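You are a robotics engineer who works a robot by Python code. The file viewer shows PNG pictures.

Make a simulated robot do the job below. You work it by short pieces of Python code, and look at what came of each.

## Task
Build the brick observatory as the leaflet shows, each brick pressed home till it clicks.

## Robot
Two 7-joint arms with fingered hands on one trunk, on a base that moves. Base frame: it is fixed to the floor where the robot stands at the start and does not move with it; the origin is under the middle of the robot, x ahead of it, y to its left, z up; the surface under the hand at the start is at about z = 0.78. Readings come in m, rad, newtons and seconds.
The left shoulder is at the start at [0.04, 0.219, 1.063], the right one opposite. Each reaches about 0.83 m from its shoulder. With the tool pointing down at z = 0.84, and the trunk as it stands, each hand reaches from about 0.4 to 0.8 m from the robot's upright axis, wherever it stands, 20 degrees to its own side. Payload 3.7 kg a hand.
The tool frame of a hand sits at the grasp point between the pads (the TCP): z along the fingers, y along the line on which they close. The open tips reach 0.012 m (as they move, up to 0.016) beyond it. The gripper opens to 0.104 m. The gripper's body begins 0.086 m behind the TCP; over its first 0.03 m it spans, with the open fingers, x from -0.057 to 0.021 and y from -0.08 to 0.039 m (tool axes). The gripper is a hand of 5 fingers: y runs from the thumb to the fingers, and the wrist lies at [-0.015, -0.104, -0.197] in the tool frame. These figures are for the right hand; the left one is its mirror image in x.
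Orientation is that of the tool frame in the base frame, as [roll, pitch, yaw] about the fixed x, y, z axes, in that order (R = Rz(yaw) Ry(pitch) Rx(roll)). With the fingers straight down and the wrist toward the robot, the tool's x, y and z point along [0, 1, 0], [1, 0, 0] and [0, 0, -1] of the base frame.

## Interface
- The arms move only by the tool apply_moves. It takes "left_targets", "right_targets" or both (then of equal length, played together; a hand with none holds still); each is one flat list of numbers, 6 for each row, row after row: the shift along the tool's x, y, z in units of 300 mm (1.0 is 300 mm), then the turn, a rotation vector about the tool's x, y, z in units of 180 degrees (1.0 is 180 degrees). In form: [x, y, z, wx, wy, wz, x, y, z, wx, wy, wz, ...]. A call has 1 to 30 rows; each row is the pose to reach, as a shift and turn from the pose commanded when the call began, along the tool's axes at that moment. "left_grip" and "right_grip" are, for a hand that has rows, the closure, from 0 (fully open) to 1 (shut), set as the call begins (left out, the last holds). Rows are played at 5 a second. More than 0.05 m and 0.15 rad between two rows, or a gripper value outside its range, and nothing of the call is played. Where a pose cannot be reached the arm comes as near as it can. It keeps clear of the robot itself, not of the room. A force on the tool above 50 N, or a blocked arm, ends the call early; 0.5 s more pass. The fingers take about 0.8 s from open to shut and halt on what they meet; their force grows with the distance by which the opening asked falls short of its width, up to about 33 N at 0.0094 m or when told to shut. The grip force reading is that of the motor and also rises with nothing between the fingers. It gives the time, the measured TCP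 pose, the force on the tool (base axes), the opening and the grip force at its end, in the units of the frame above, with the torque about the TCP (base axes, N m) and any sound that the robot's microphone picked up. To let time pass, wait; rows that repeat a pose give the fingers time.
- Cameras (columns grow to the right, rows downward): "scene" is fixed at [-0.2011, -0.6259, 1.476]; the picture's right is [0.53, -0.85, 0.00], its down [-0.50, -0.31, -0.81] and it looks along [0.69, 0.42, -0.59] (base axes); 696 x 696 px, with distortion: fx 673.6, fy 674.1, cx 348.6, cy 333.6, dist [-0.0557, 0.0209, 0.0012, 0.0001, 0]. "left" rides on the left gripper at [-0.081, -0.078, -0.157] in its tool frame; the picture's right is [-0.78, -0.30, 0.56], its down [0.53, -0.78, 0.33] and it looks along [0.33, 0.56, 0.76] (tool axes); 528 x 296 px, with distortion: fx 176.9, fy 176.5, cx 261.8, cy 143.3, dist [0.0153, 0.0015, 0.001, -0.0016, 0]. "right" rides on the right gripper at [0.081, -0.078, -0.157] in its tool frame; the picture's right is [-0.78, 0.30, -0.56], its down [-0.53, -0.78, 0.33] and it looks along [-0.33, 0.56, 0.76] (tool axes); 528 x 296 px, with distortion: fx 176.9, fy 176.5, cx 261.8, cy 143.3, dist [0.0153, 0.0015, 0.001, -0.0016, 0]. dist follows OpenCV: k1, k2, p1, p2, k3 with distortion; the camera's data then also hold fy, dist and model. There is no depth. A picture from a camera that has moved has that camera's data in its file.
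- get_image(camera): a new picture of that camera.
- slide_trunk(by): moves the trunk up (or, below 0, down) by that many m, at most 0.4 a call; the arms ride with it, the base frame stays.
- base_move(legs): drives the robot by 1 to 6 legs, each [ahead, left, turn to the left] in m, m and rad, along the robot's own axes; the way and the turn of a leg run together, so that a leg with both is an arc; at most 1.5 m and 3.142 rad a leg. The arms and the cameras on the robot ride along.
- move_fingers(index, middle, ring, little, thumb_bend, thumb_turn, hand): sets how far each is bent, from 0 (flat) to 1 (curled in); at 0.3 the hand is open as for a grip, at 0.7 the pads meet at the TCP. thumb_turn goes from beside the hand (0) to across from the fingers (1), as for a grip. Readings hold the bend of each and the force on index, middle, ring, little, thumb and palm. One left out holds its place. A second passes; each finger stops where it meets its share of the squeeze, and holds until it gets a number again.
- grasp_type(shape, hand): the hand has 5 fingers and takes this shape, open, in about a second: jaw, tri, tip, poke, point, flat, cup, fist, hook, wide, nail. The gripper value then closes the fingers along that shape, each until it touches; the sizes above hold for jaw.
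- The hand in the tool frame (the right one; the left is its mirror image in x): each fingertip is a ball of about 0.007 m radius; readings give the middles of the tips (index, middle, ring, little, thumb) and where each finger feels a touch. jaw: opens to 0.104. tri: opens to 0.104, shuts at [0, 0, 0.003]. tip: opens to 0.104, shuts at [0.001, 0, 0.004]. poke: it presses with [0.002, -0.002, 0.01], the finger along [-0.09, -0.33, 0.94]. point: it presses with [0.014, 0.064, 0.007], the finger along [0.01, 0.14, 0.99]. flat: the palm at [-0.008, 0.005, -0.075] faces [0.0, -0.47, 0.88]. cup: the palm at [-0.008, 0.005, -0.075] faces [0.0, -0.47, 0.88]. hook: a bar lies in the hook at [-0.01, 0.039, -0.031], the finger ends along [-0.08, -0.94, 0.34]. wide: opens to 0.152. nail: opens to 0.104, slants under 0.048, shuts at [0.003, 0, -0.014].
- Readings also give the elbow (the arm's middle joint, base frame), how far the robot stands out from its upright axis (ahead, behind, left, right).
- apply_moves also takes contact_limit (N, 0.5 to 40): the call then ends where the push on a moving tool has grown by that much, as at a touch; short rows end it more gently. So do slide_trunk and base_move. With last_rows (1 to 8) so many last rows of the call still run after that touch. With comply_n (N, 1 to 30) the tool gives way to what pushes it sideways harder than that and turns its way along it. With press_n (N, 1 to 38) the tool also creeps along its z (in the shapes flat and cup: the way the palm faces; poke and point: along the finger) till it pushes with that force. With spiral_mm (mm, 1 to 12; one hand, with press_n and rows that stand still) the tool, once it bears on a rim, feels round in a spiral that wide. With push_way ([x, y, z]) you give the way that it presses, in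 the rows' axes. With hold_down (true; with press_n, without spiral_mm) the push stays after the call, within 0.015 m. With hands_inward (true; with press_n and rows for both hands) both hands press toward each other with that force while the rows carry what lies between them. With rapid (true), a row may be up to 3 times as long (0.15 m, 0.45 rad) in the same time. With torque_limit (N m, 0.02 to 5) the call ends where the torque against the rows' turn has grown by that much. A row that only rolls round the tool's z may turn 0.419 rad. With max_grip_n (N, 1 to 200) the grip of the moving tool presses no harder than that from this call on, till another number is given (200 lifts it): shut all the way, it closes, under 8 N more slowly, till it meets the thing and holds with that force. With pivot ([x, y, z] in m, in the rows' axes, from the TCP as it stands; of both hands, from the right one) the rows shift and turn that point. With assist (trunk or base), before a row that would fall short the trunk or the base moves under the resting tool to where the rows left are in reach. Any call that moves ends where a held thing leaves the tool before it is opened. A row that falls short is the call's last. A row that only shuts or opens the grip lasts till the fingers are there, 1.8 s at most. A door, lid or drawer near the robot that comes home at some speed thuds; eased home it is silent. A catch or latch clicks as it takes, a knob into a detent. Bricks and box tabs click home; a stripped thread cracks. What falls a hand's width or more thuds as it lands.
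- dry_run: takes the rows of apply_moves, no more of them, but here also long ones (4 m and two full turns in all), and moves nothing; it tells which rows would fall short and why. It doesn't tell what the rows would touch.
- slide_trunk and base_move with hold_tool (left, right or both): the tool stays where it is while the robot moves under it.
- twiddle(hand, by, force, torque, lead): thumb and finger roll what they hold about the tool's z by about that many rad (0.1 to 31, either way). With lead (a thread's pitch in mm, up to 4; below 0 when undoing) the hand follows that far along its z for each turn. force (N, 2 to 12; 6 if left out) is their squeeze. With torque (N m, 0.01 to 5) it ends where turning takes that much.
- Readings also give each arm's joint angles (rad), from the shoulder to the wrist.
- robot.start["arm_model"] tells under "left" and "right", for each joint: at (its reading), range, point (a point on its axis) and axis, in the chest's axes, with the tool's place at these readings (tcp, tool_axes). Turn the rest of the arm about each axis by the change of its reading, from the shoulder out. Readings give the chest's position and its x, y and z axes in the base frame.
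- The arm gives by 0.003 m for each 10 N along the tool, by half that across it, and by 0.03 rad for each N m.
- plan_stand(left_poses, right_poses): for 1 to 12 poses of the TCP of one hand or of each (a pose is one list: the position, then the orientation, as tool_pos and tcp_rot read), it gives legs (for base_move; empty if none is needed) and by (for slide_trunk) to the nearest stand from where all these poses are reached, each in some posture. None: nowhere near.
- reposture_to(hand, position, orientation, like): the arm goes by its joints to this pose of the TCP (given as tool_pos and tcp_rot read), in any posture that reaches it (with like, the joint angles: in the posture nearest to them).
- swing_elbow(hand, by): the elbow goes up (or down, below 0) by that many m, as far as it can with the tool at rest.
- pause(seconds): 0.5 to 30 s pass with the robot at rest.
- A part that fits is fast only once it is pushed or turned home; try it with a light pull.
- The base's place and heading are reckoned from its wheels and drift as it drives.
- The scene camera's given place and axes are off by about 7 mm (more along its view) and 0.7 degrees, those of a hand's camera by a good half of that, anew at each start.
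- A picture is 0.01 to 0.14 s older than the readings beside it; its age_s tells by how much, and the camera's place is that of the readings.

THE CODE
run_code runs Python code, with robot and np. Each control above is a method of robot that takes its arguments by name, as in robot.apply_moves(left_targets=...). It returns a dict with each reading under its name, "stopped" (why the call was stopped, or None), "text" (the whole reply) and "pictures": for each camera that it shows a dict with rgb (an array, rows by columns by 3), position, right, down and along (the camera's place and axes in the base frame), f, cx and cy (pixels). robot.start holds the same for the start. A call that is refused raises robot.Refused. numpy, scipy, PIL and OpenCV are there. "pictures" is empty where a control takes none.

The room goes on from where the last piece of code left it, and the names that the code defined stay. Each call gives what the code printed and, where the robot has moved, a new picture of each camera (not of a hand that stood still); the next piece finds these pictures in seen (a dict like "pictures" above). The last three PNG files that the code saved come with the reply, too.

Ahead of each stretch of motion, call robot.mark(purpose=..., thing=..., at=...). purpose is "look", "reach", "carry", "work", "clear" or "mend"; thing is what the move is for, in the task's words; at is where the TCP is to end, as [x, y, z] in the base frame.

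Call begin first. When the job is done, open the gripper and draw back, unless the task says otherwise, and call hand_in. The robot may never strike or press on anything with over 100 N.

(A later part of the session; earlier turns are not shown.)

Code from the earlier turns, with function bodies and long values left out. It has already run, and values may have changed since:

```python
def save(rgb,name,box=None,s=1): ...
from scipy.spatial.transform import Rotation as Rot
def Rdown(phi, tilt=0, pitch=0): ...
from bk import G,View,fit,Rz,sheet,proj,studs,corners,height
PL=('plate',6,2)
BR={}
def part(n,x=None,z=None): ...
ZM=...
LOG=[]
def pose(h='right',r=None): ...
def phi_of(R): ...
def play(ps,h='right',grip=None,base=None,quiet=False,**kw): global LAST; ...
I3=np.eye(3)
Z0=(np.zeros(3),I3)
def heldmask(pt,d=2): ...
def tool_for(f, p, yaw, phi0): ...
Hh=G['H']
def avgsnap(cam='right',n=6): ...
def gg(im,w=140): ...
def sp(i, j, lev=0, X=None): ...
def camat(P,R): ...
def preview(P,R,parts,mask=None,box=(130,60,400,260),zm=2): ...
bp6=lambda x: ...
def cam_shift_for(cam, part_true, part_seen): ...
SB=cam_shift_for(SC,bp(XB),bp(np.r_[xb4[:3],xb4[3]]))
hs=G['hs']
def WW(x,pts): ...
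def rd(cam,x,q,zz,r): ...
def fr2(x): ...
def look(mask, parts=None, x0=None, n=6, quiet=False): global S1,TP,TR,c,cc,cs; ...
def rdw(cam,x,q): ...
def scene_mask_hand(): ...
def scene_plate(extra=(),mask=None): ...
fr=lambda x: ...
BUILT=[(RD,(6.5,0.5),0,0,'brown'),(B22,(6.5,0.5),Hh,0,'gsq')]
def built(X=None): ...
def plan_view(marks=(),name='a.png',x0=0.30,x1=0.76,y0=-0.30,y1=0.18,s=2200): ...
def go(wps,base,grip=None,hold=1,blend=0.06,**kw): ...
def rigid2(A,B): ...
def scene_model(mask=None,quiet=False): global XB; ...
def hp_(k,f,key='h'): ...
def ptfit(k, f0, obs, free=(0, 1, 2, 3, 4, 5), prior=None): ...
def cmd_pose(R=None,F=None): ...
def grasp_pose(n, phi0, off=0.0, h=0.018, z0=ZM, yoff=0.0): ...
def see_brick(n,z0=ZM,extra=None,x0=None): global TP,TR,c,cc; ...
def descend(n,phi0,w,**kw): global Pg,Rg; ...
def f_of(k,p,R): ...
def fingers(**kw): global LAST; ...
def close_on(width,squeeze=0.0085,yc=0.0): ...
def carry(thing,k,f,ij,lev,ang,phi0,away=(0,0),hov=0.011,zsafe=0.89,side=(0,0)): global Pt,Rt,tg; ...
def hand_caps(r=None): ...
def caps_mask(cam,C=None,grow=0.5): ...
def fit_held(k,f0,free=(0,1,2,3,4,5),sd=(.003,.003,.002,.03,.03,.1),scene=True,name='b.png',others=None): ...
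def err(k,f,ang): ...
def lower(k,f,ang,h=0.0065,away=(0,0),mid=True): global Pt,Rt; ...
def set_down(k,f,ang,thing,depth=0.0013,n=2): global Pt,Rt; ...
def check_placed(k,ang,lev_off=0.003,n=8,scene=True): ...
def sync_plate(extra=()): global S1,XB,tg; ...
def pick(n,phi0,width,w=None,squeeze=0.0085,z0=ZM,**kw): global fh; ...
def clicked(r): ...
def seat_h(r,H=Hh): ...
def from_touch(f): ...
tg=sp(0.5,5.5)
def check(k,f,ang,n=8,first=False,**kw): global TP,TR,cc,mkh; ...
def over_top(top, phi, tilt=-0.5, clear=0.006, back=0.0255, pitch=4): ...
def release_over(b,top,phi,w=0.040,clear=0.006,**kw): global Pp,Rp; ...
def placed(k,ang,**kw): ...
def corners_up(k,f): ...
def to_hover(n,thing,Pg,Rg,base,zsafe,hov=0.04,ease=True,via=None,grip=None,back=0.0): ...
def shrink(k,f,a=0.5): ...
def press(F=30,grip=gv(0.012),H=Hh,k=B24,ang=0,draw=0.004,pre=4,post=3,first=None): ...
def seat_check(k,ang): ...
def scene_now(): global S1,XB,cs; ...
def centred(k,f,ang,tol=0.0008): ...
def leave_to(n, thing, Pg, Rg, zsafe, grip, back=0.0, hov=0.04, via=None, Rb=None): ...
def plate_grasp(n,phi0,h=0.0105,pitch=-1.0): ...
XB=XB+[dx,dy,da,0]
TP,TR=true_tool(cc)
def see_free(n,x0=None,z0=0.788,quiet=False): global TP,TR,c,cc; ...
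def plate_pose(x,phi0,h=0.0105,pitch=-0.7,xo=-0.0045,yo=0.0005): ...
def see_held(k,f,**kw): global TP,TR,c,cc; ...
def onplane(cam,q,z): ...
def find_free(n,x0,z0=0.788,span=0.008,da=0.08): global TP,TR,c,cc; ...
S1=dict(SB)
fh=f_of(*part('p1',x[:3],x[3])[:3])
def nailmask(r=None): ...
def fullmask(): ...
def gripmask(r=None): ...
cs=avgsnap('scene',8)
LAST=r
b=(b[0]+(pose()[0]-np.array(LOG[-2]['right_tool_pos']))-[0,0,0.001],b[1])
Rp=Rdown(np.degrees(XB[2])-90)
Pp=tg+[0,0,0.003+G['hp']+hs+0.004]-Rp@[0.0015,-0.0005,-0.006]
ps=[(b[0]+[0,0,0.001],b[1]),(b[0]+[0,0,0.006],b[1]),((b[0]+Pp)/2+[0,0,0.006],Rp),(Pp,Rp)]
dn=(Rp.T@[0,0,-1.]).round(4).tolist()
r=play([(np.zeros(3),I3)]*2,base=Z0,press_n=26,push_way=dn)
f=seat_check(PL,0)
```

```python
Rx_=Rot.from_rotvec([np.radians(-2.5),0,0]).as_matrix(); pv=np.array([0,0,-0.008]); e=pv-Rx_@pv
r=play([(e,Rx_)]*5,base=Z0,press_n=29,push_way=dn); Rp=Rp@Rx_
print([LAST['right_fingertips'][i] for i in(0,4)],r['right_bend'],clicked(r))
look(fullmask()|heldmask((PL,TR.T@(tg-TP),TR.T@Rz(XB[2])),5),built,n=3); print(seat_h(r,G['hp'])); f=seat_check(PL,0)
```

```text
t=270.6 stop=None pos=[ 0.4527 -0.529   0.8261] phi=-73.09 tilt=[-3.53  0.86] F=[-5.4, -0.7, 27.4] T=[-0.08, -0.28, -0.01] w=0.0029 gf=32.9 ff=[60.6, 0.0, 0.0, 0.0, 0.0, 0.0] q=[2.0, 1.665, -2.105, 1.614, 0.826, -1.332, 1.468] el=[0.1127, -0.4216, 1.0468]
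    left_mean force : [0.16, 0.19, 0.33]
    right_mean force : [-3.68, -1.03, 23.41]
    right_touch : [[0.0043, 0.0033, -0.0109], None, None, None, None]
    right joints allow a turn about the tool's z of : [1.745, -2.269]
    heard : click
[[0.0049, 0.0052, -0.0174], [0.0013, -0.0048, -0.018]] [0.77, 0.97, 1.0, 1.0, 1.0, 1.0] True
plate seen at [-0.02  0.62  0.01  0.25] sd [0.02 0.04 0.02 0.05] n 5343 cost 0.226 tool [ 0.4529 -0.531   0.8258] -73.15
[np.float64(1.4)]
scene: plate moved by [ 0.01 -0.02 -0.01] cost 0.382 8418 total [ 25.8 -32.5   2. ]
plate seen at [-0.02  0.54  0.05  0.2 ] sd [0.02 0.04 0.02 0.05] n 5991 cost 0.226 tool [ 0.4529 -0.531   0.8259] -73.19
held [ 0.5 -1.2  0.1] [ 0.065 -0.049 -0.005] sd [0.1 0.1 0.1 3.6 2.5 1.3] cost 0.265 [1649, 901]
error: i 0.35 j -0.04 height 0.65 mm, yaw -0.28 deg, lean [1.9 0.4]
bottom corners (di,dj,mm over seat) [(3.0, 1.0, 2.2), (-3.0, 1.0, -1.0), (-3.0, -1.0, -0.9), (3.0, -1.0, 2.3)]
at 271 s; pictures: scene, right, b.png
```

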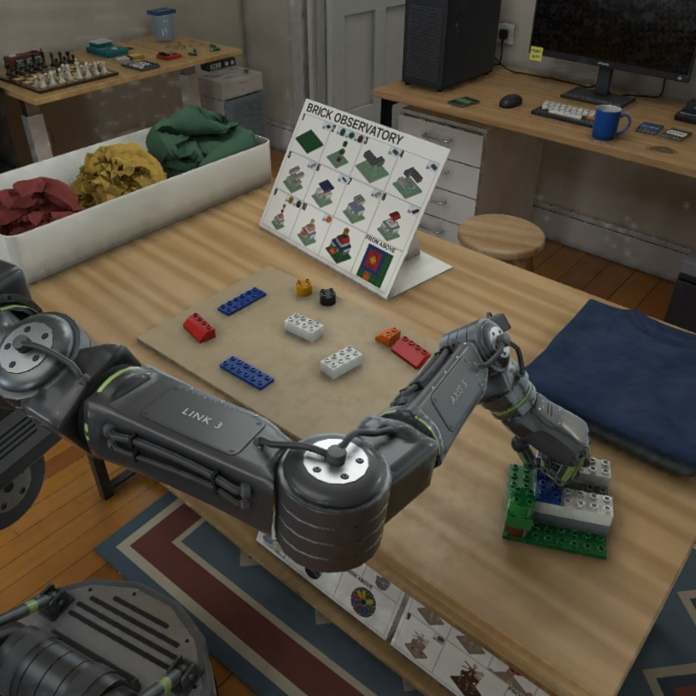

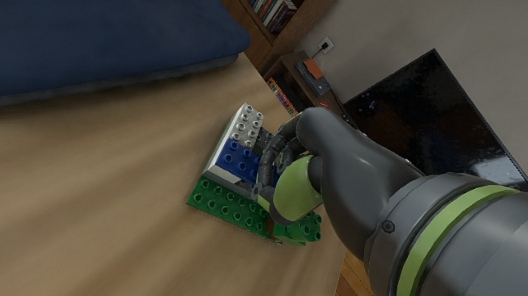

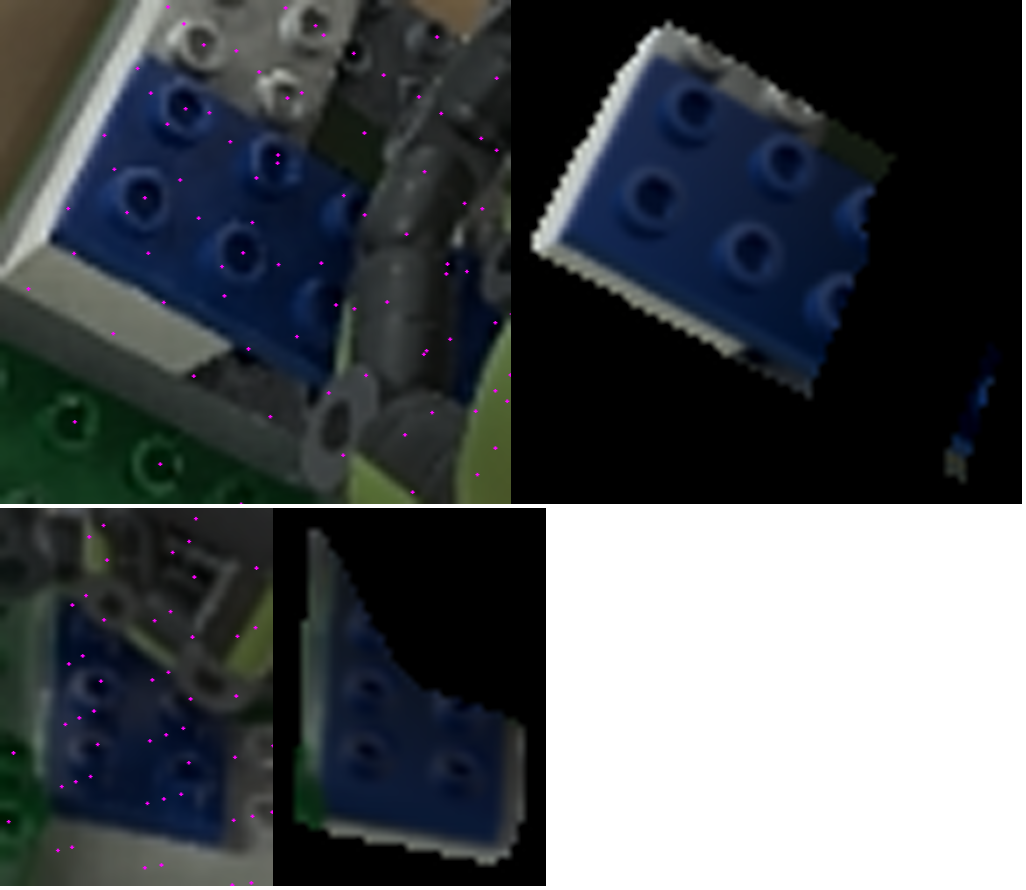

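```python
dn=(Rp.T@[0,0,-1.]).round(4).tolist()
ps=[(np.array([-0.003,0,0]),I3),(np.array([-0.006,0,0]),I3)]+[(np.array([-0.006,0,0]),I3)]*3
r=play(ps,base=Z0,press_n=35,push_way=dn)
print([LAST['right_fingertips'][i] for i in(0,4)],r['right_bend'],clicked(r))
look(fullmask()|heldmask((PL,TR.T@(tg-TP),TR.T@Rz(XB[2])),5),built,n=3); print(seat_h(r,G['hp'])); f=seat_check(PL,0)
```

```text
t=272.0 stop=None pos=[ 0.4525 -0.5291  0.8256] phi=-72.68 tilt=[-3.93  1.49] F=[3.0, -2.3, 35.2] T=[-0.05, -0.22, -0.02] w=0.0036 gf=33.7 ff=[68.2, 0.0, 0.0, 0.1, 0.0, 0.0] q=[1.995, 1.679, -2.1, 1.625, 0.815, -1.318, 1.47] el=[0.1091, -0.424, 1.0439]
    left_mean force : [0.01, 0.38, -0.23]
    right_mean force : [2.95, -2.18, 33.29]
    right_touch : [[0.005, 0.0037, -0.0123], None, None, None, None]
    right joints allow a turn about the tool's z of : [1.745, -2.269]
[[0.005, 0.0057, -0.0175], [0.0013, -0.0048, -0.018]] [0.77, 1.0, 1.0, 1.0, 1.0, 1.0] False
plate seen at [ 0.09  0.64  0.03 -0.34] sd [0.02 0.04 0.02 0.05] n 5408 cost 0.21 tool [ 0.4527 -0.5311  0.8256] -72.79
[np.float64(2.7)]
scene: plate moved by [0.01 0.02 0.01] cost 0.375 8387 total [ 25.8 -32.5   2. ]
plate seen at [ 0.05  0.54  0.05 -0.4 ] sd [0.02 0.04 0.02 0.05] n 5924 cost 0.214 tool [ 0.4527 -0.531   0.8256] -72.81
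held [ 0.8 -1.   0.4] [ 0.068 -0.045  0.001] sd [0.1 0.1 0.1 3.6 2.7 1.4] cost 0.279 [1654, 873]
error: i 0.30 j 0.13 height 0.04 mm, yaw -0.17 deg, lean [1.1 0.3]
bottom corners (di,dj,mm over seat) [(3.0, 1.0, 1.0), (-3.0, 1.0, -0.9), (-3.0, -1.0, -0.9), (3.0, -1.0, 1.0)]
at 272 s; pictures: scene, b.png
```

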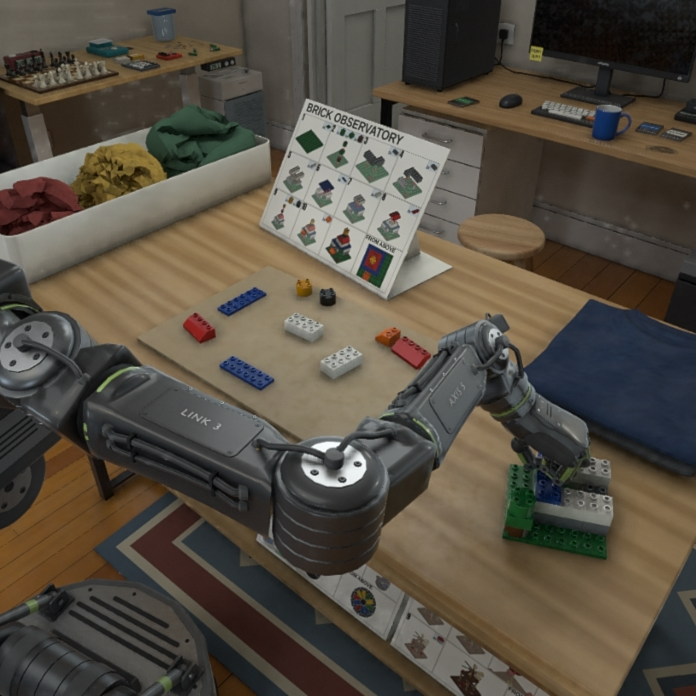

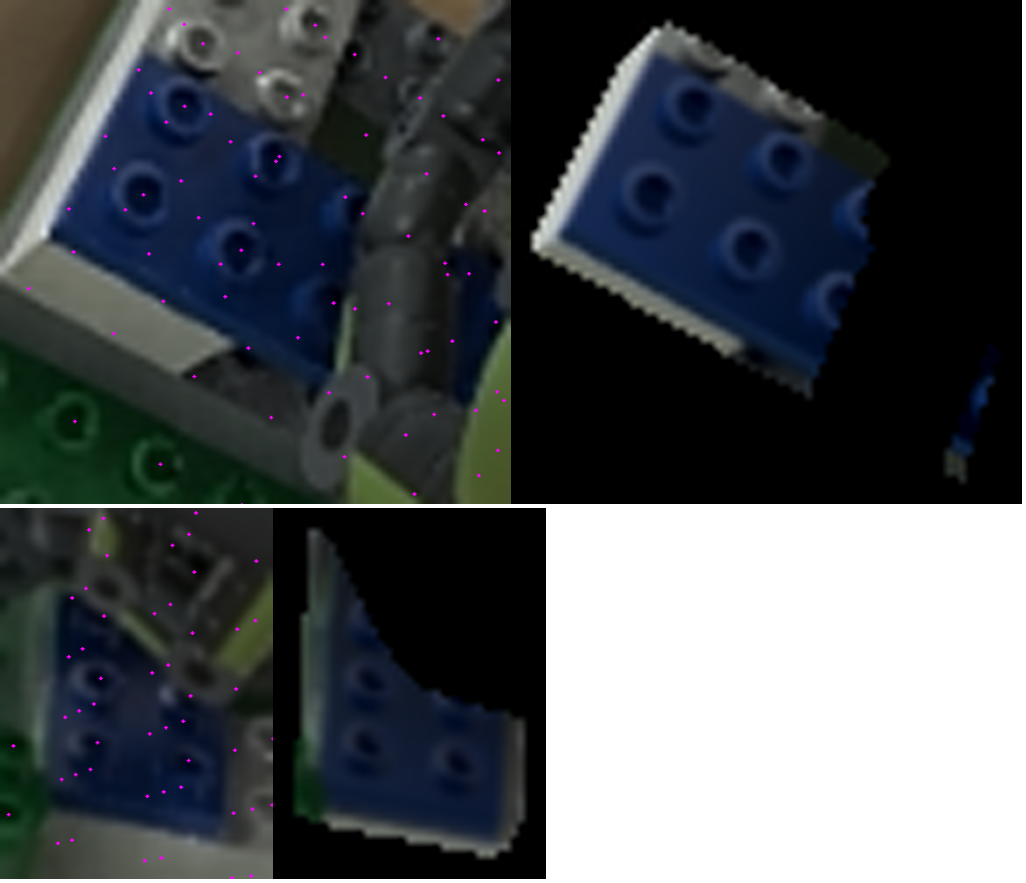

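```python
BUILT.append((PL,(2.5,2.5),2*Hh,0,'p1'))
d=np.array([-0.019,0.025,0]); robot.mark(purpose='mend',thing='baseplate, draw it back toward its starting place',at=(TP+d).tolist())
ps=[(np.zeros(3),I3)]*2+[(Rp.T@d*t,I3) for t in(0.12,0.37,0.65,0.88,1,1)]
r=play(ps,base=Z0,press_n=7,push_way=dn,max_grip_n=5)
print([LAST['right_fingertips'][i] for i in(0,4)])
XB=XB+np.r_[pose()[0][:2]-np.array(LOG[-2]['right_tool_pos'][:2]),0,0]; TP=pose()[0]; TR=pose()[1]
def relocate(span=0.008,da=0.06,hand=True):
    global cs,S1,XB
    cs=avgsnap('scene',10); S1=dict(SB); S1['rgb']=cs['rgb']; m=caps_mask(S1) if hand else None
    v=View(S1,built(),12,S=2,mask=m); best=[]
    for dx in np.linspace(-span,span,7):
        for dy in np.linspace(-span,span,7):
            for a in(-da,0,da):
                v.keys=None; best.append((v.solve(v.basis(built(XB+[dx,dy,a,0])))[-1],dx,dy,a))
    best.sort(); XB=XB+np.r_[best[0][1:],0]; print('coarse',np.round(best[0],4)); v=scene_model(m,quiet=True); v=scene_model(m); v.keys=None; save(gg(v.show(built(),5),190),'c.png')
relocate()
```

```text
t=273.8 stop=None pos=[ 0.4298 -0.507   0.8262] phi=-72.93 tilt=[-2.78  0.17] F=[1.2, -1.8, 7.9] T=[0.03, -0.05, -0.03] w=0.0014 gf=5.0 ff=[9.3, 0.0, 0.0, 0.0, 0.0, 0.1] q=[1.984, 1.749, -2.047, 1.772, 0.796, -1.429, 1.487] el=[0.0893, -0.4246, 1.0323]
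    right_touch : [[0.0076, 0.0005, -0.0124], None, None, None, None]
    right joints allow a turn about the tool's z of : [2.269, -2.793]
[[0.0046, 0.0046, -0.0161], [0.0034, -0.0049, -0.0169]]
coarse [ 0.4706  0.0027 -0.008   0.06  ]
scene: plate moved by [ 0.02 -0.02 -0.03] cost 0.409 9512 -> total from start [  7.4 -16.6   4.3]
at 274 s; pictures: scene, right, c.png
```

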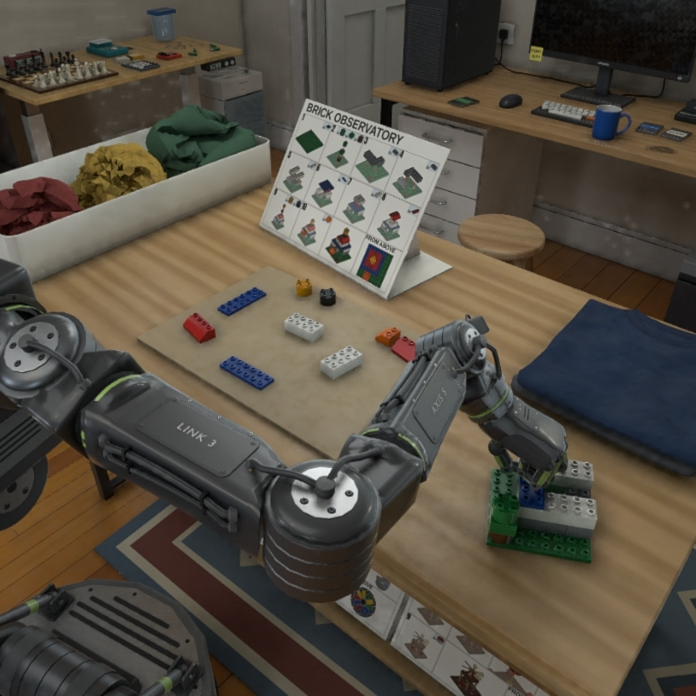

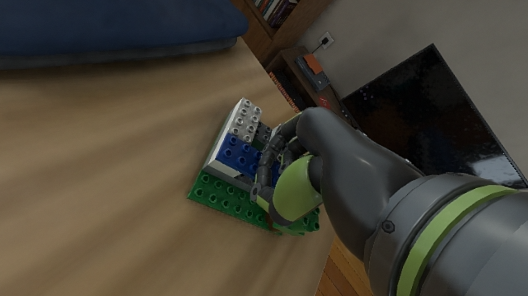

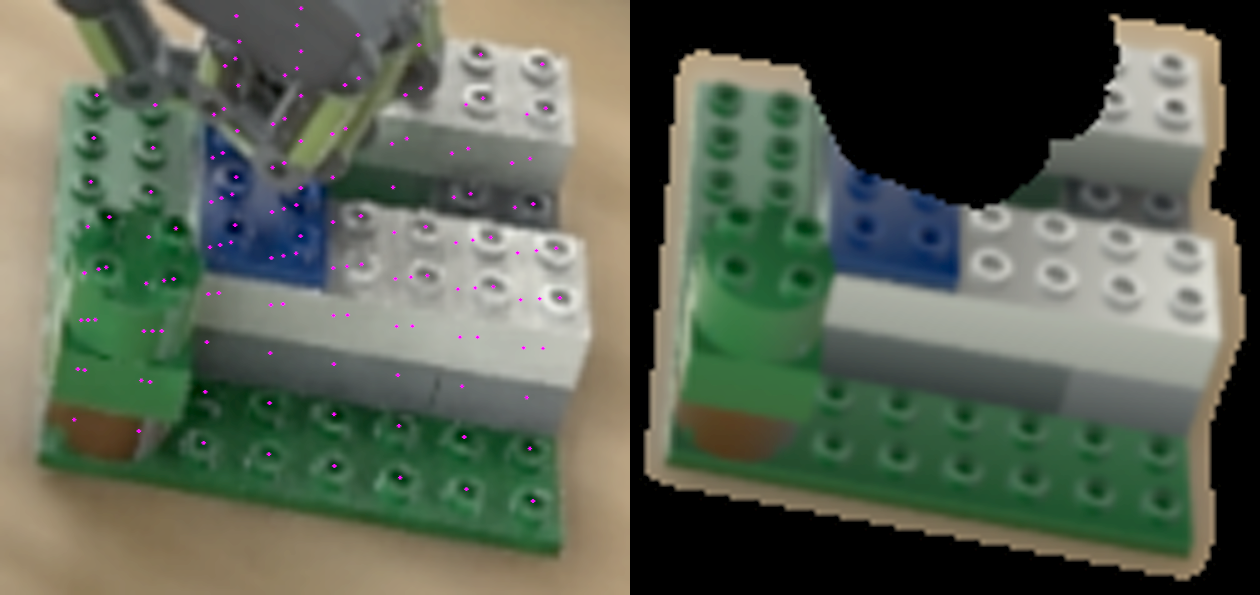

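```python
def nail_pose(x,phi0,z):
    a=np.degrees(x[2])+90; phi=phi0+((a-phi0+90)%180-90); R=Rdown(phi,pitch=-0.7)
    return np.r_[x[:2],z]-Rdown(phi)@[0.0015,-0.0012,0],R
Pg,Rg=nail_pose(BR['p2']['x'],-6,ZM-0.003)
r=leave_to('p2','second blue 2x6 plate',Pg,Rg,0.875,1-0.042/0.104,hov=0.024)
relocate(hand=False)
x=see_free('p2',z0=0.787); print(LAST['right_fingertips'][0],LAST['right_fingertips'][4])
```

```text
t=275.2 stop=stopped in row 4 (right hand): the held thing left the tool; the commanded pose is now the measured one pos=[ 0.4272 -0.5074  0.8349] phi=-72.86 tilt=[-2.5  -0.17] F=[-0.4, 0.4, 0.1] T=[-0.01, 0.0, 0.01] w=0.0 gf=5.0 ff=[0.0, 0.0, 0.1, 0.1, 0.0, 0.0] q=[1.983, 1.752, -2.012, 1.778, 0.808, -1.461, 1.463] el=[0.0866, -0.4239, 1.0345]
    right joints allow a turn about the tool's z of : [2.269, -2.967]
    stopped in row 4 (right hand) : the held thing left the tool; the commanded pose is now the measured one
coarse [0.6822 0.     0.     0.    ]
scene: plate moved by [-0.    0.03  0.03] cost 0.572 11682 -> total from start [  6.5 -15.9   4.4]
Traceback (most recent call last):
  File "code194", line 7, in <module>
    x=see_free('p2',z0=0.787); print(LAST['right_fingertips'][0],LAST['right_fingertips'][4])
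  File "code174", line 10, in see_free
    v=View(cc,[part(n,x[:3],x[3])],4,mask=m,occ=occ); x,sd,cost=fit([v],lambda x:[[part(n,x[:3],x[3])]],x,[.0007,.0007,.02,.0007],prior=(np.r_[x0[:3],z0],[.01,.01,.1,.002]))
                                                                ~~~^^^^^^^^^^^^^^^^^^^^^^^^^^^^^^^^^^^^^^^^^^^^^^^^^^^^^^^^^^^^^^^^^^^^^^^^^^^^^^^^^^^^^^^^^^^^^^^^^^^^^^^^^^
AttributeError: 'View' object has no attribute 'pix'
at 275 s; pictures: scene, right, c.png
```

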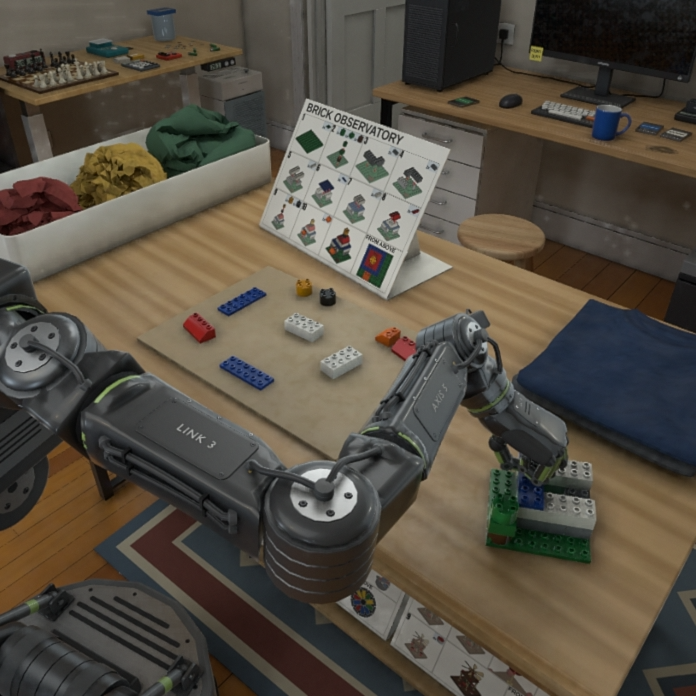

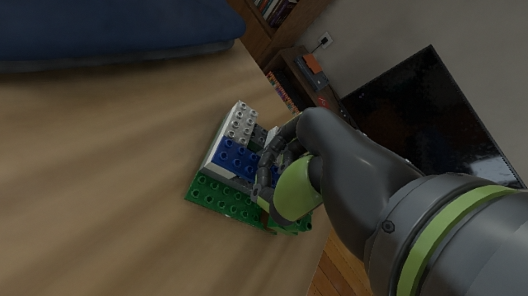

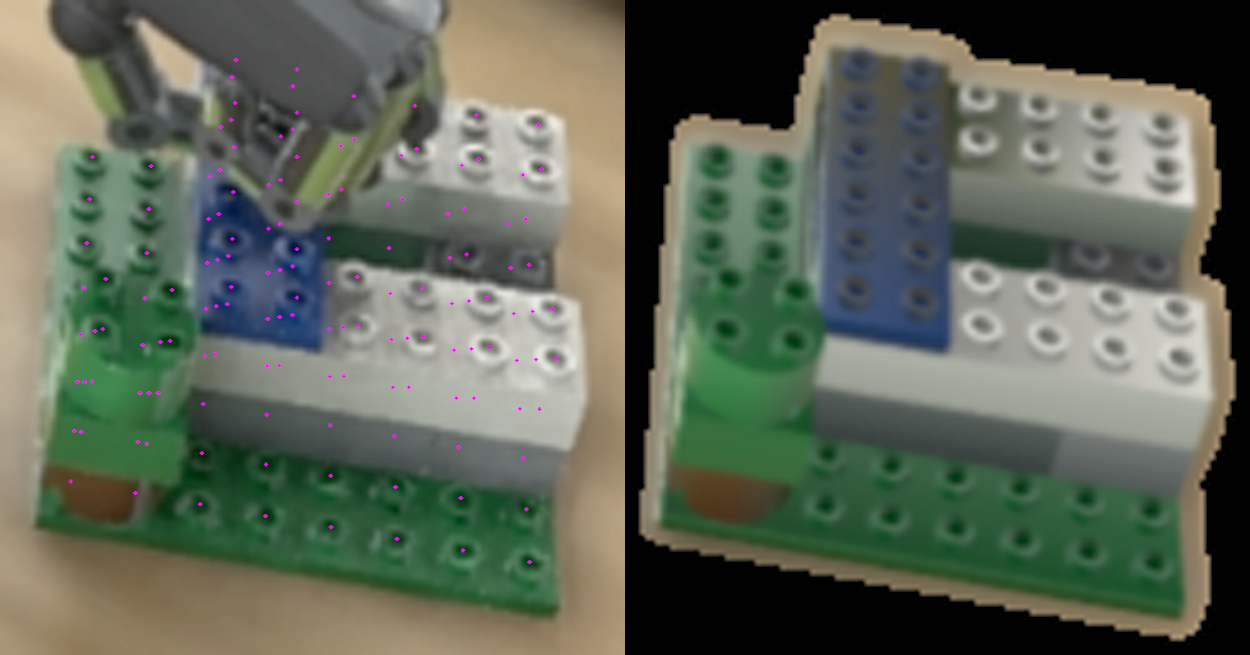

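```python
look(fullmask(),built,n=3)
r=to_hover('p2','second blue 2x6 plate',Pg,Rg,(TP,TR),0.875,hov=0.024,ease=False,grip=1-0.042/0.104)
relocate(hand=False,span=0.003,da=0.02)
x=see_free('p2',z0=0.787); print(LAST['right_fingertips'][0],LAST['right_fingertips'][4])
def part_check(idx,name='b.png',cams=None):
    # free pose of a built piece from the scene camera, all else fixed
    B_=built(); k,p,R,n=B_[idx]; O=B_[:idx]+B_[idx+1:] if idx>=0 else B_[:idx]
    mk=lambda y:O+[(k,p+[0,0,y[0]],Rot.from_rotvec(Rz(XB[2])@[y[1],y[2],0]).as_matrix()@R,n)]
    y=np.zeros(3); v=View(S1,mk(y),2,S=4,roi=mk(y)[-1:]); y,sd,cost=fit([v],lambda y:[mk(y)],y,[.0006,.012,.012])
    kk,pp,RR,_=mk(y)[-1]; X=corners(k)[:4]@RR.T+pp-p
    print(n,'corners',[(round(float(a),1),round(float(b_),1),round(float(z_),1)) for a,b_,z_ in np.c_[(-X@Rz(XB[2]))[:,:2]/G['p'],X[:,2]*1000]],'cost',round(cost,3))
part_check(len(built())-1); part_check(len(built())-2); part_check(len(built())-3)
```

```text
plate seen at [-0.53  0.84  0.07 -0.04] sd [0.02 0.04 0.02 0.05] n 7031 cost 0.255 tool [ 0.4275 -0.5089  0.835 ] -73.04
17 rows
t=279.8 stop=None pos=[ 0.4373 -0.0359  0.8078] phi=-6.00 tilt=[-1.01  0.  ] F=[-0.6, -0.4, 0.2] T=[0.0, 0.0, -0.01] w=0.0419 gf=0.0 ff=[0.0, 0.0, 0.0, 0.1, 0.0, 0.0] q=[1.738, 0.888, -2.004, 2.416, 0.752, -1.449, 1.869] el=[0.3248, -0.3218, 1.0879]
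    right joints allow a turn about the tool's z of : [1.222, -1.047]
coarse [0.3485 0.     0.     0.    ]
scene: plate moved by [ 0.   -0.    0.01] cost 0.337 11704 -> total from start [  6.3 -15.8   4.6]
p2 at [ 0.4363 -0.0342 -1.6786  0.7873] moved [-1.36  0.01 -0.14  0.28] cost 0.325 n 2557 in tool [ 0.0011 -0.0018  0.0202  0.0176 -0.0001 -3.1395]
[0.0013, 0.0279, -0.0141] [0.0013, -0.0293, -0.015]
p1 corners [(3.0, 1.0, -0.1), (-3.0, 1.0, 0.1), (-3.0, -1.0, -0.3), (3.0, -1.0, -0.6)] cost 0.161
w6b corners [(-1.0, 3.0, 0.1), (-1.0, -3.0, 0.4), (1.0, -3.0, 0.4), (1.0, 3.0, 0.1)] cost 0.23
w6a corners [(-1.0, 3.0, 0.6), (-1.0, -3.0, 1.1), (1.0, -3.0, 0.4), (1.0, 3.0, -0.1)] cost 0.397
at 280 s; pictures: scene, right, c.png, a.png
```

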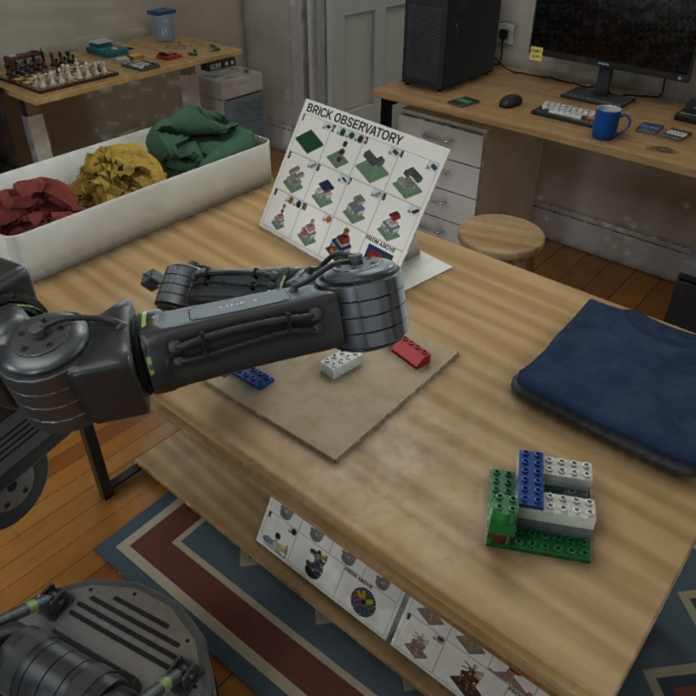

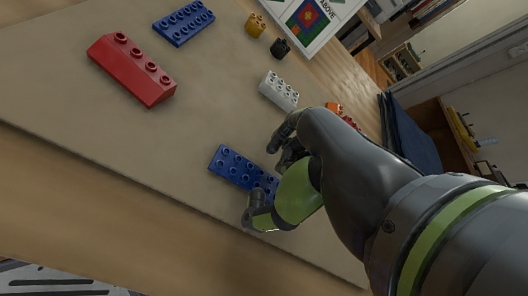

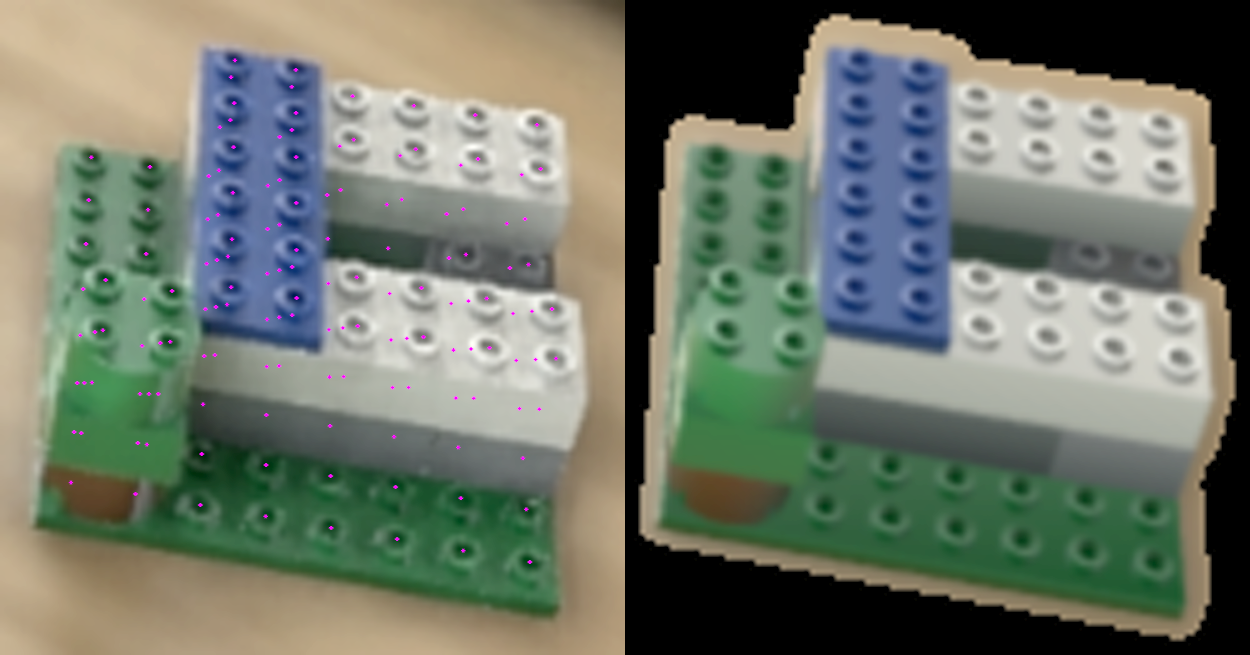

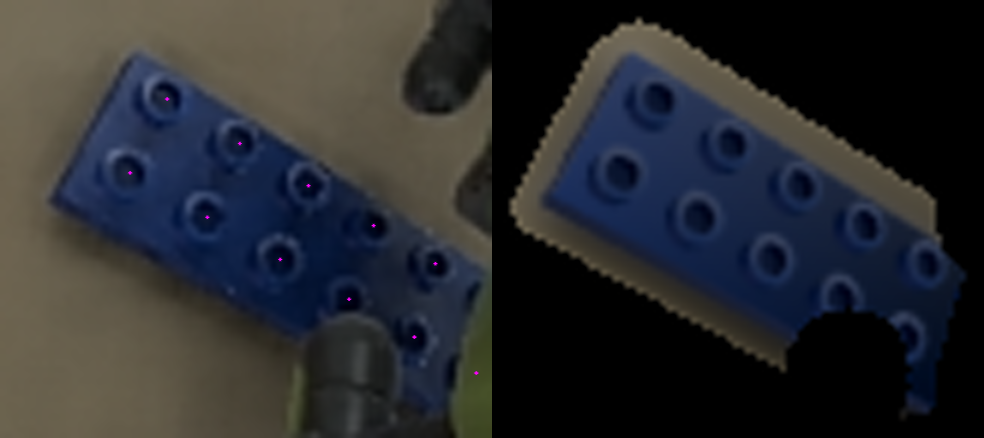

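```python
def nail_pick(n,x,phi0,thing,dest):
    global fh,Pg,Rg
    Pg,Rg=nail_pose(x,phi0,x[3]-0.0045)
    r=go([(Pg,Rg)],(TP,TR),blend=0.01,startslow=0.007,endslow=0.004,hold=0)
    if r is None or r['stopped']: return None
    if sum(r['right_finger forces'])<1.5: r=play([(np.zeros(3),I3)]*2,base=Z0,press_n=3)
    x=see_free(n,x0=x,z0=x[3]); fh=f_of(*part(n,x[:3],x[3])[:3])
    if abs(fh[1]+0.0012)>0.003 or fh[2]>-0.004: print('CHECK place'); return None
    r=play([(np.zeros(3),I3)]*2,base=Z0,press_n=3,grip=1.0,max_grip_n=5)
    robot.mark(purpose='carry',thing=thing,at=list(dest))
    r=play([(np.array([0,0,-0.005]),I3),(np.array([0,0,-0.013]),I3)],base=Z0); print([r['right_fingertips'][i] for i in(0,4)])
    f0=fh.copy(); f0[2]=-0.0045; f0[4]=-0.04; return see_held(PL,f0)
f=nail_pick('p2',x,-6,'second blue 2x6 plate',sp(2.5,4.5,2*Hh))
```

```text
3 rows
t=280.7 stop=None pos=[ 0.4379 -0.0356  0.7821] phi=-6.00 tilt=[-0.26  0.06] F=[-0.6, -0.1, 1.5] T=[-0.01, -0.03, 0.01] w=0.0424 gf=0.0 ff=[1.3, 0.0, 0.0, 0.0, 0.0, 0.0] q=[1.702, 0.874, -2.054, 2.386, 0.691, -1.412, 1.897] el=[0.3291, -0.3178, 1.0757]
    right_touch : [[0.0051, 0.0259, -0.0058], None, None, None, None]
    right joints allow a turn about the tool's z of : [1.222, -1.047]
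t=281.4 stop=None pos=[ 0.4378 -0.0355  0.7816] phi=-6.01 tilt=[-0.44  0.17] F=[0.3, -0.2, 3.5] T=[-0.02, -0.13, -0.01] w=0.0426 gf=0.1 ff=[3.3, 0.0, 0.1, 0.0, 0.0, 0.1] q=[1.698, 0.874, -2.054, 2.386, 0.686, -1.412, 1.899] el=[0.3292, -0.318, 1.0748]
    left_mean force : [0.25, 0.02, -0.18]
    right_mean force : [0.73, -0.52, 2.05]
    right_touch : [[0.0051, 0.0249, -0.007], None, None, None, None]
    right joints allow a turn about the tool's z of : [1.222, -1.047]
p2 at [ 0.4364 -0.0337 -1.6706  0.7873] moved [0.19 0.43 0.46 0.02] cost 0.29 n 2614 in tool [ 0.0018 -0.002  -0.0055  0.0078 -0.002   3.1359]
t=282.3 stop=None pos=[ 0.4377 -0.0354  0.7816] phi=-6.01 tilt=[-0.44  0.17] F=[1.0, -0.1, 3.8] T=[0.02, -0.04, 0.0] w=0.0279 gf=4.9 ff=[4.9, 0.0, 0.0, 0.0, 1.8, 0.0] q=[1.698, 0.874, -2.054, 2.386, 0.688, -1.412, 1.897] el=[0.3292, -0.318, 1.0748]
    left_mean force : [-0.49, -0.1, -0.08]
    right_mean force : [0.49, -0.53, 2.9]
    right_touch : [[0.0055, 0.0148, -0.0089], None, None, None, [0.0024, -0.0179, -0.0132]]
    right joints allow a turn about the tool's z of : [1.222, -1.047]
t=283.2 stop=None pos=[ 0.4364 -0.0348  0.7916] phi=-5.95 tilt=[-0.15 -0.  ] F=[-0.3, 0.2, 0.7] T=[-0.02, 0.01, 0.0] w=0.0262 gf=5.1 ff=[5.2, 0.0, 0.0, 0.1, 5.1, 0.0] q=[1.723, 0.88, -2.033, 2.4, 0.728, -1.424, 1.881] el=[0.3277, -0.3165, 1.0835]
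    right_touch : [[0.0009, 0.0149, -0.0092], None, None, None, [-0.0004, -0.0161, -0.0086]]
    right joints allow a turn about the tool's z of : [1.222, -1.047]
[[0.0033, 0.0203, -0.012], [0.0024, -0.0218, -0.0146]]
held [ 1.7 -1.3 -4.3] [ 0.03  -0.085  3.138] sd [0.1 0.1 0.2 4.  3.7 2.1] cost 0.327 [2084]
world [ 0.4361 -0.0332  0.7963] tool [ 0.4373 -0.035   0.792 ]
at 283 s; pictures: scene, right, a.png, b.png
```

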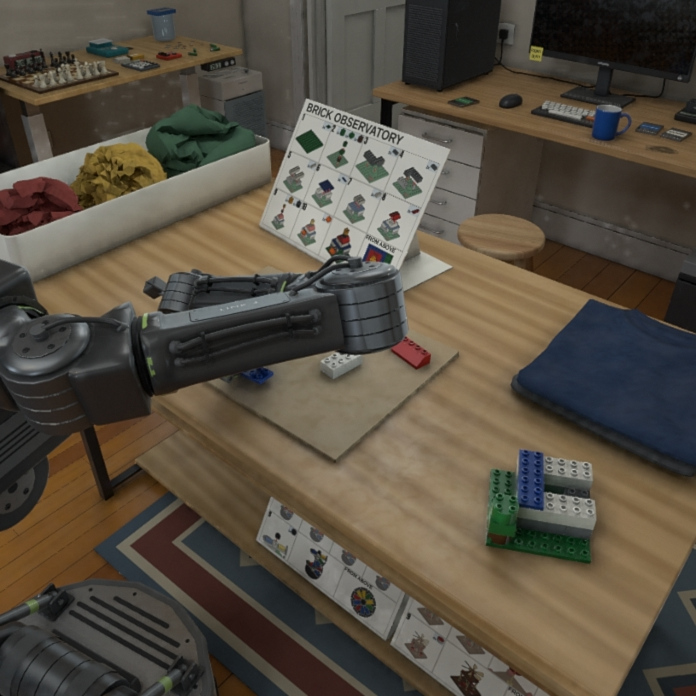

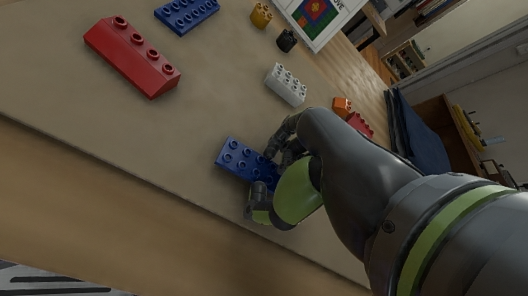

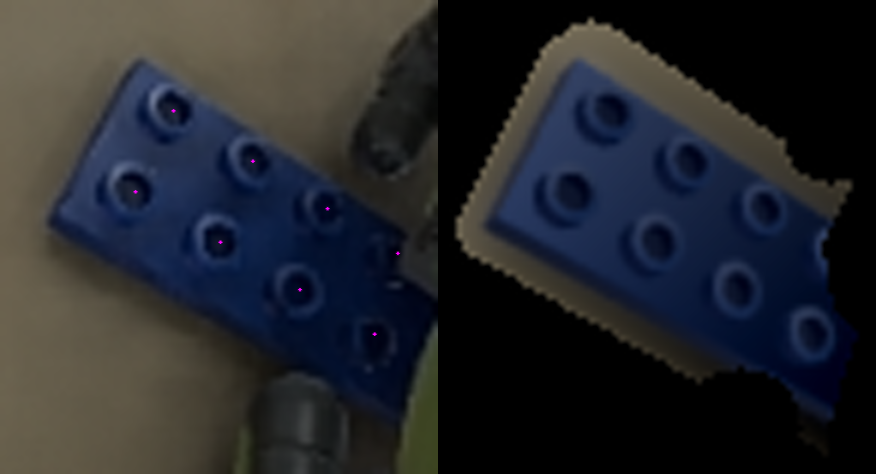

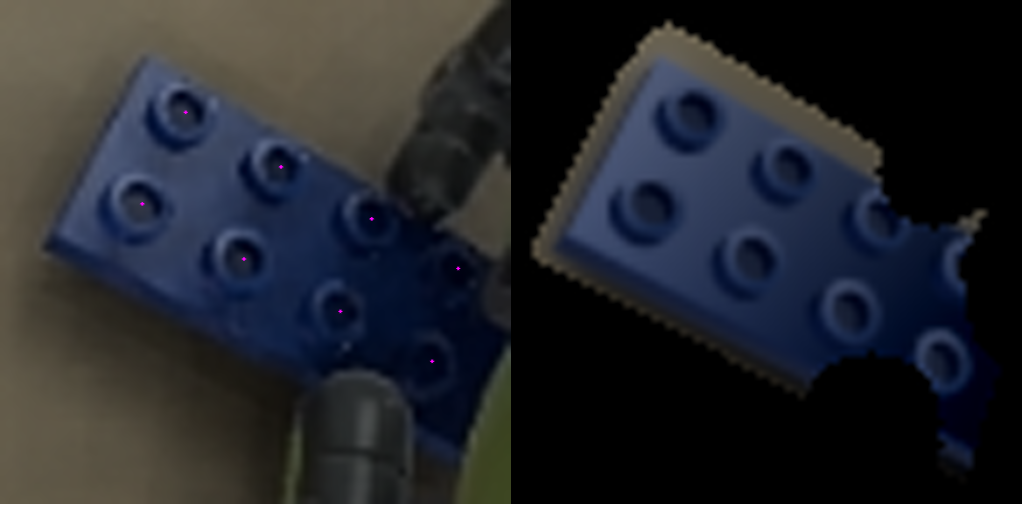

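```python
BR['p2']['gone']=True
def rolled(f,h,roll,away,phi0=None):
    P,R=tool_for(f,tg,XB[2],np.degrees(XB[2])-90); ax=Rz(XB[2])@[1,0,0]; Q=Rot.from_rotvec(ax*np.radians(roll)).as_matrix()
    return tg+Q@(P-tg)+[0,0,h]+Rz(XB[2])@[0,-away,0],Q@R
f[3]=0.015; f[4]=-0.095
tg=sp(2.5,4.5,2*Hh); Pt,Rt=rolled(f,0.012,5.5,0.0008); print(Pt,phi_of(Rt),Rt[2,1])
w=[(np.r_[TP[:2],0.855],TR),(np.r_[Pt[:2],0.89],Rt),(Pt,Rt)]
r=go(w,(TP,TR),blend=0.05,startslow=0.006)
f=check(PL,f,0); corners_up(PL,f); print([r['right_fingertips'][i] for i in(0,4)])
```

```text
[ 0.4432 -0.5443  0.8326] -70.34404361747535 -0.08092613537450483
19 rows
t=288.3 stop=None pos=[ 0.4441 -0.5439  0.8335] phi=-70.58 tilt=[4.76 5.46] F=[-0.1, 0.6, -0.3] T=[-0.03, 0.02, 0.01] w=0.026 gf=5.3 ff=[6.1, 0.0, 0.0, 0.0, 6.2, 0.0] q=[1.95, 1.737, -1.944, 1.534, 1.012, -1.271, 1.255] el=[0.0909, -0.4235, 1.0378]
    right_touch : [[-0.0003, 0.0148, -0.0092], None, None, None, [-0.0002, -0.0154, -0.0085]]
    right joints allow a turn about the tool's z of : [1.571, -1.92]
plate seen at [ 0.44  0.22 -0.14  0.3 ] sd [0.02 0.02 0.02 0.05] n 8609 cost 0.218 tool [ 0.4431 -0.5453  0.8336] -70.49
scene: plate moved by [-0.13 -0.05 -0.05] cost 0.363 8564 total [  6.1 -15.8   4.6]
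held [ 2.3 -1.8 -4.6] [ 0.01  -0.15   3.126] sd [0.1 0.1 0.1 3.7 2.8 1.7] cost 0.262 [2093, 870]
error: i -0.20 j 1.32 height 13.42 mm, yaw 0.77 deg, lean [ 4.7 -3.9]
bottom corners (di,dj,mm over seat) [(-3.0, -1.0, 12.4), (3.0, -0.9, 17.4), (3.0, 1.1, 14.4), (-3.0, 1.0, 9.5)]
[[0.0028, 0.0192, -0.0135], [0.0024, -0.0218, -0.0146]]
at 288 s; pictures: scene, right, b.png
```

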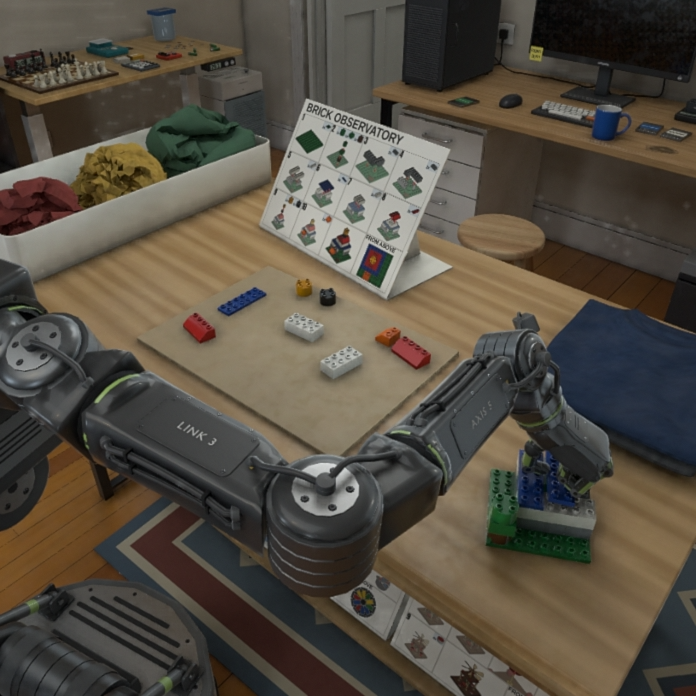

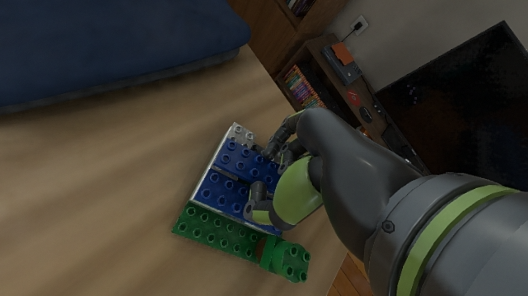

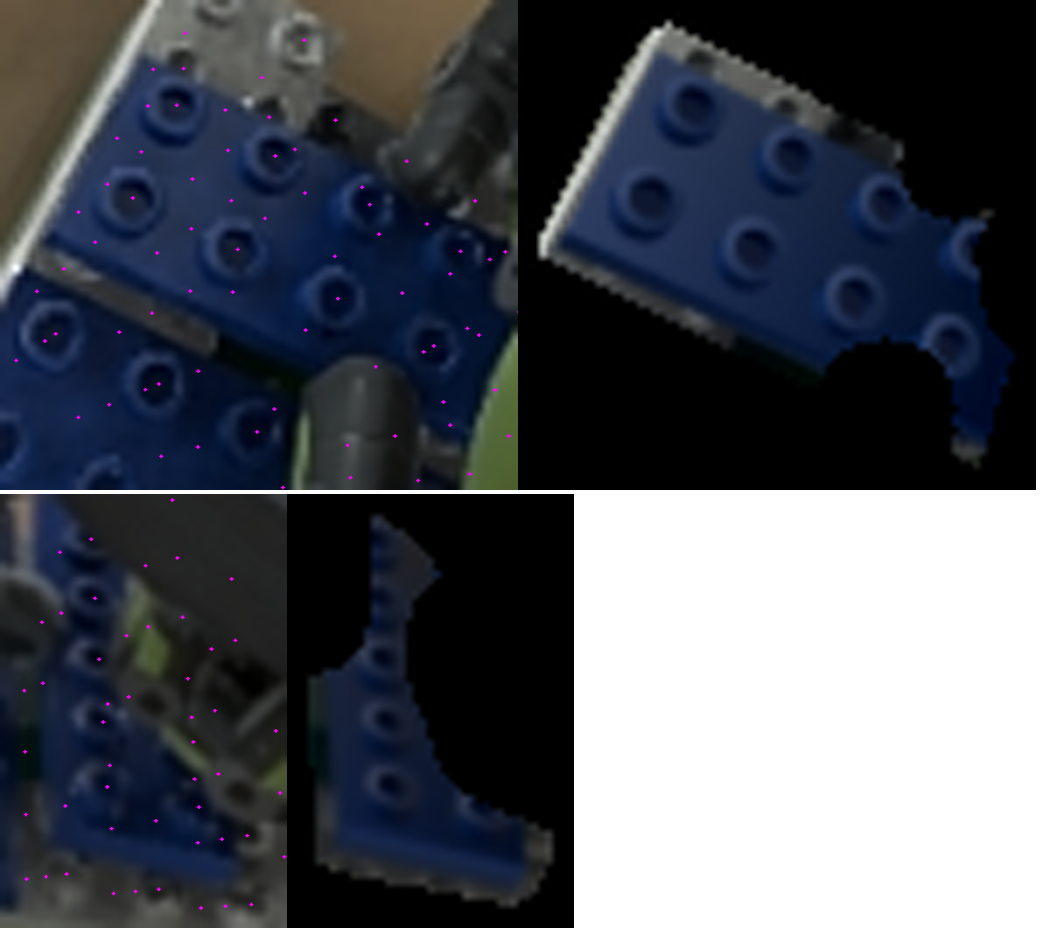

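```python
Pt,Rt=rolled(f,0.0068,5.5,0.0005)
r=play([((TP+Pt)/2+[0,0,0.001],Rt),(Pt,Rt),(Pt,Rt)],base=(TP,TR))
f=check(PL,f,0); corners_up(PL,f); print([r['right_fingertips'][i] for i in(0,4)])
```

```text
t=289.1 stop=None pos=[ 0.4447 -0.5432  0.8252] phi=-70.86 tilt=[4.9  8.62] F=[0.6, 0.1, 0.6] T=[-0.02, 0.01, 0.0] w=0.0258 gf=5.3 ff=[6.1, 0.1, 0.0, 0.0, 6.5, 0.0] q=[1.944, 1.766, -1.955, 1.55, 1.021, -1.215, 1.285] el=[0.0842, -0.4245, 1.0324]
    right_touch : [[-0.0009, 0.0155, -0.0084], None, None, None, [-0.0015, -0.0171, -0.0088]]
    right joints allow a turn about the tool's z of : [1.745, -1.745]
plate seen at [ 0.93  0.91 -0.13 -0.89] sd [0.02 0.02 0.02 0.04] n 8595 cost 0.219 tool [ 0.4431 -0.5442  0.8274] -70.79
scene: plate moved by [-0.02  0.   -0.03] cost 0.367 8164 total [  6.1 -15.8   4.5]
held [ 2.2 -2.  -4.7] [-0.004 -0.17   3.126] sd [0.1 0.1 0.1 3.4 2.6 1.4] cost 0.229 [2137, 773]
error: i -0.30 j 0.16 height 7.46 mm, yaw 0.35 deg, lean [ 2.5 -4.1]
bottom corners (di,dj,mm over seat) [(-3.0, -1.0, 7.9), (3.0, -1.0, 9.6), (3.0, 1.0, 7.0), (-3.0, 1.0, 5.3)]
[[0.0028, 0.0192, -0.0135], [0.0029, -0.0219, -0.0139]]
at 289 s; pictures: scene, right, b.png
```

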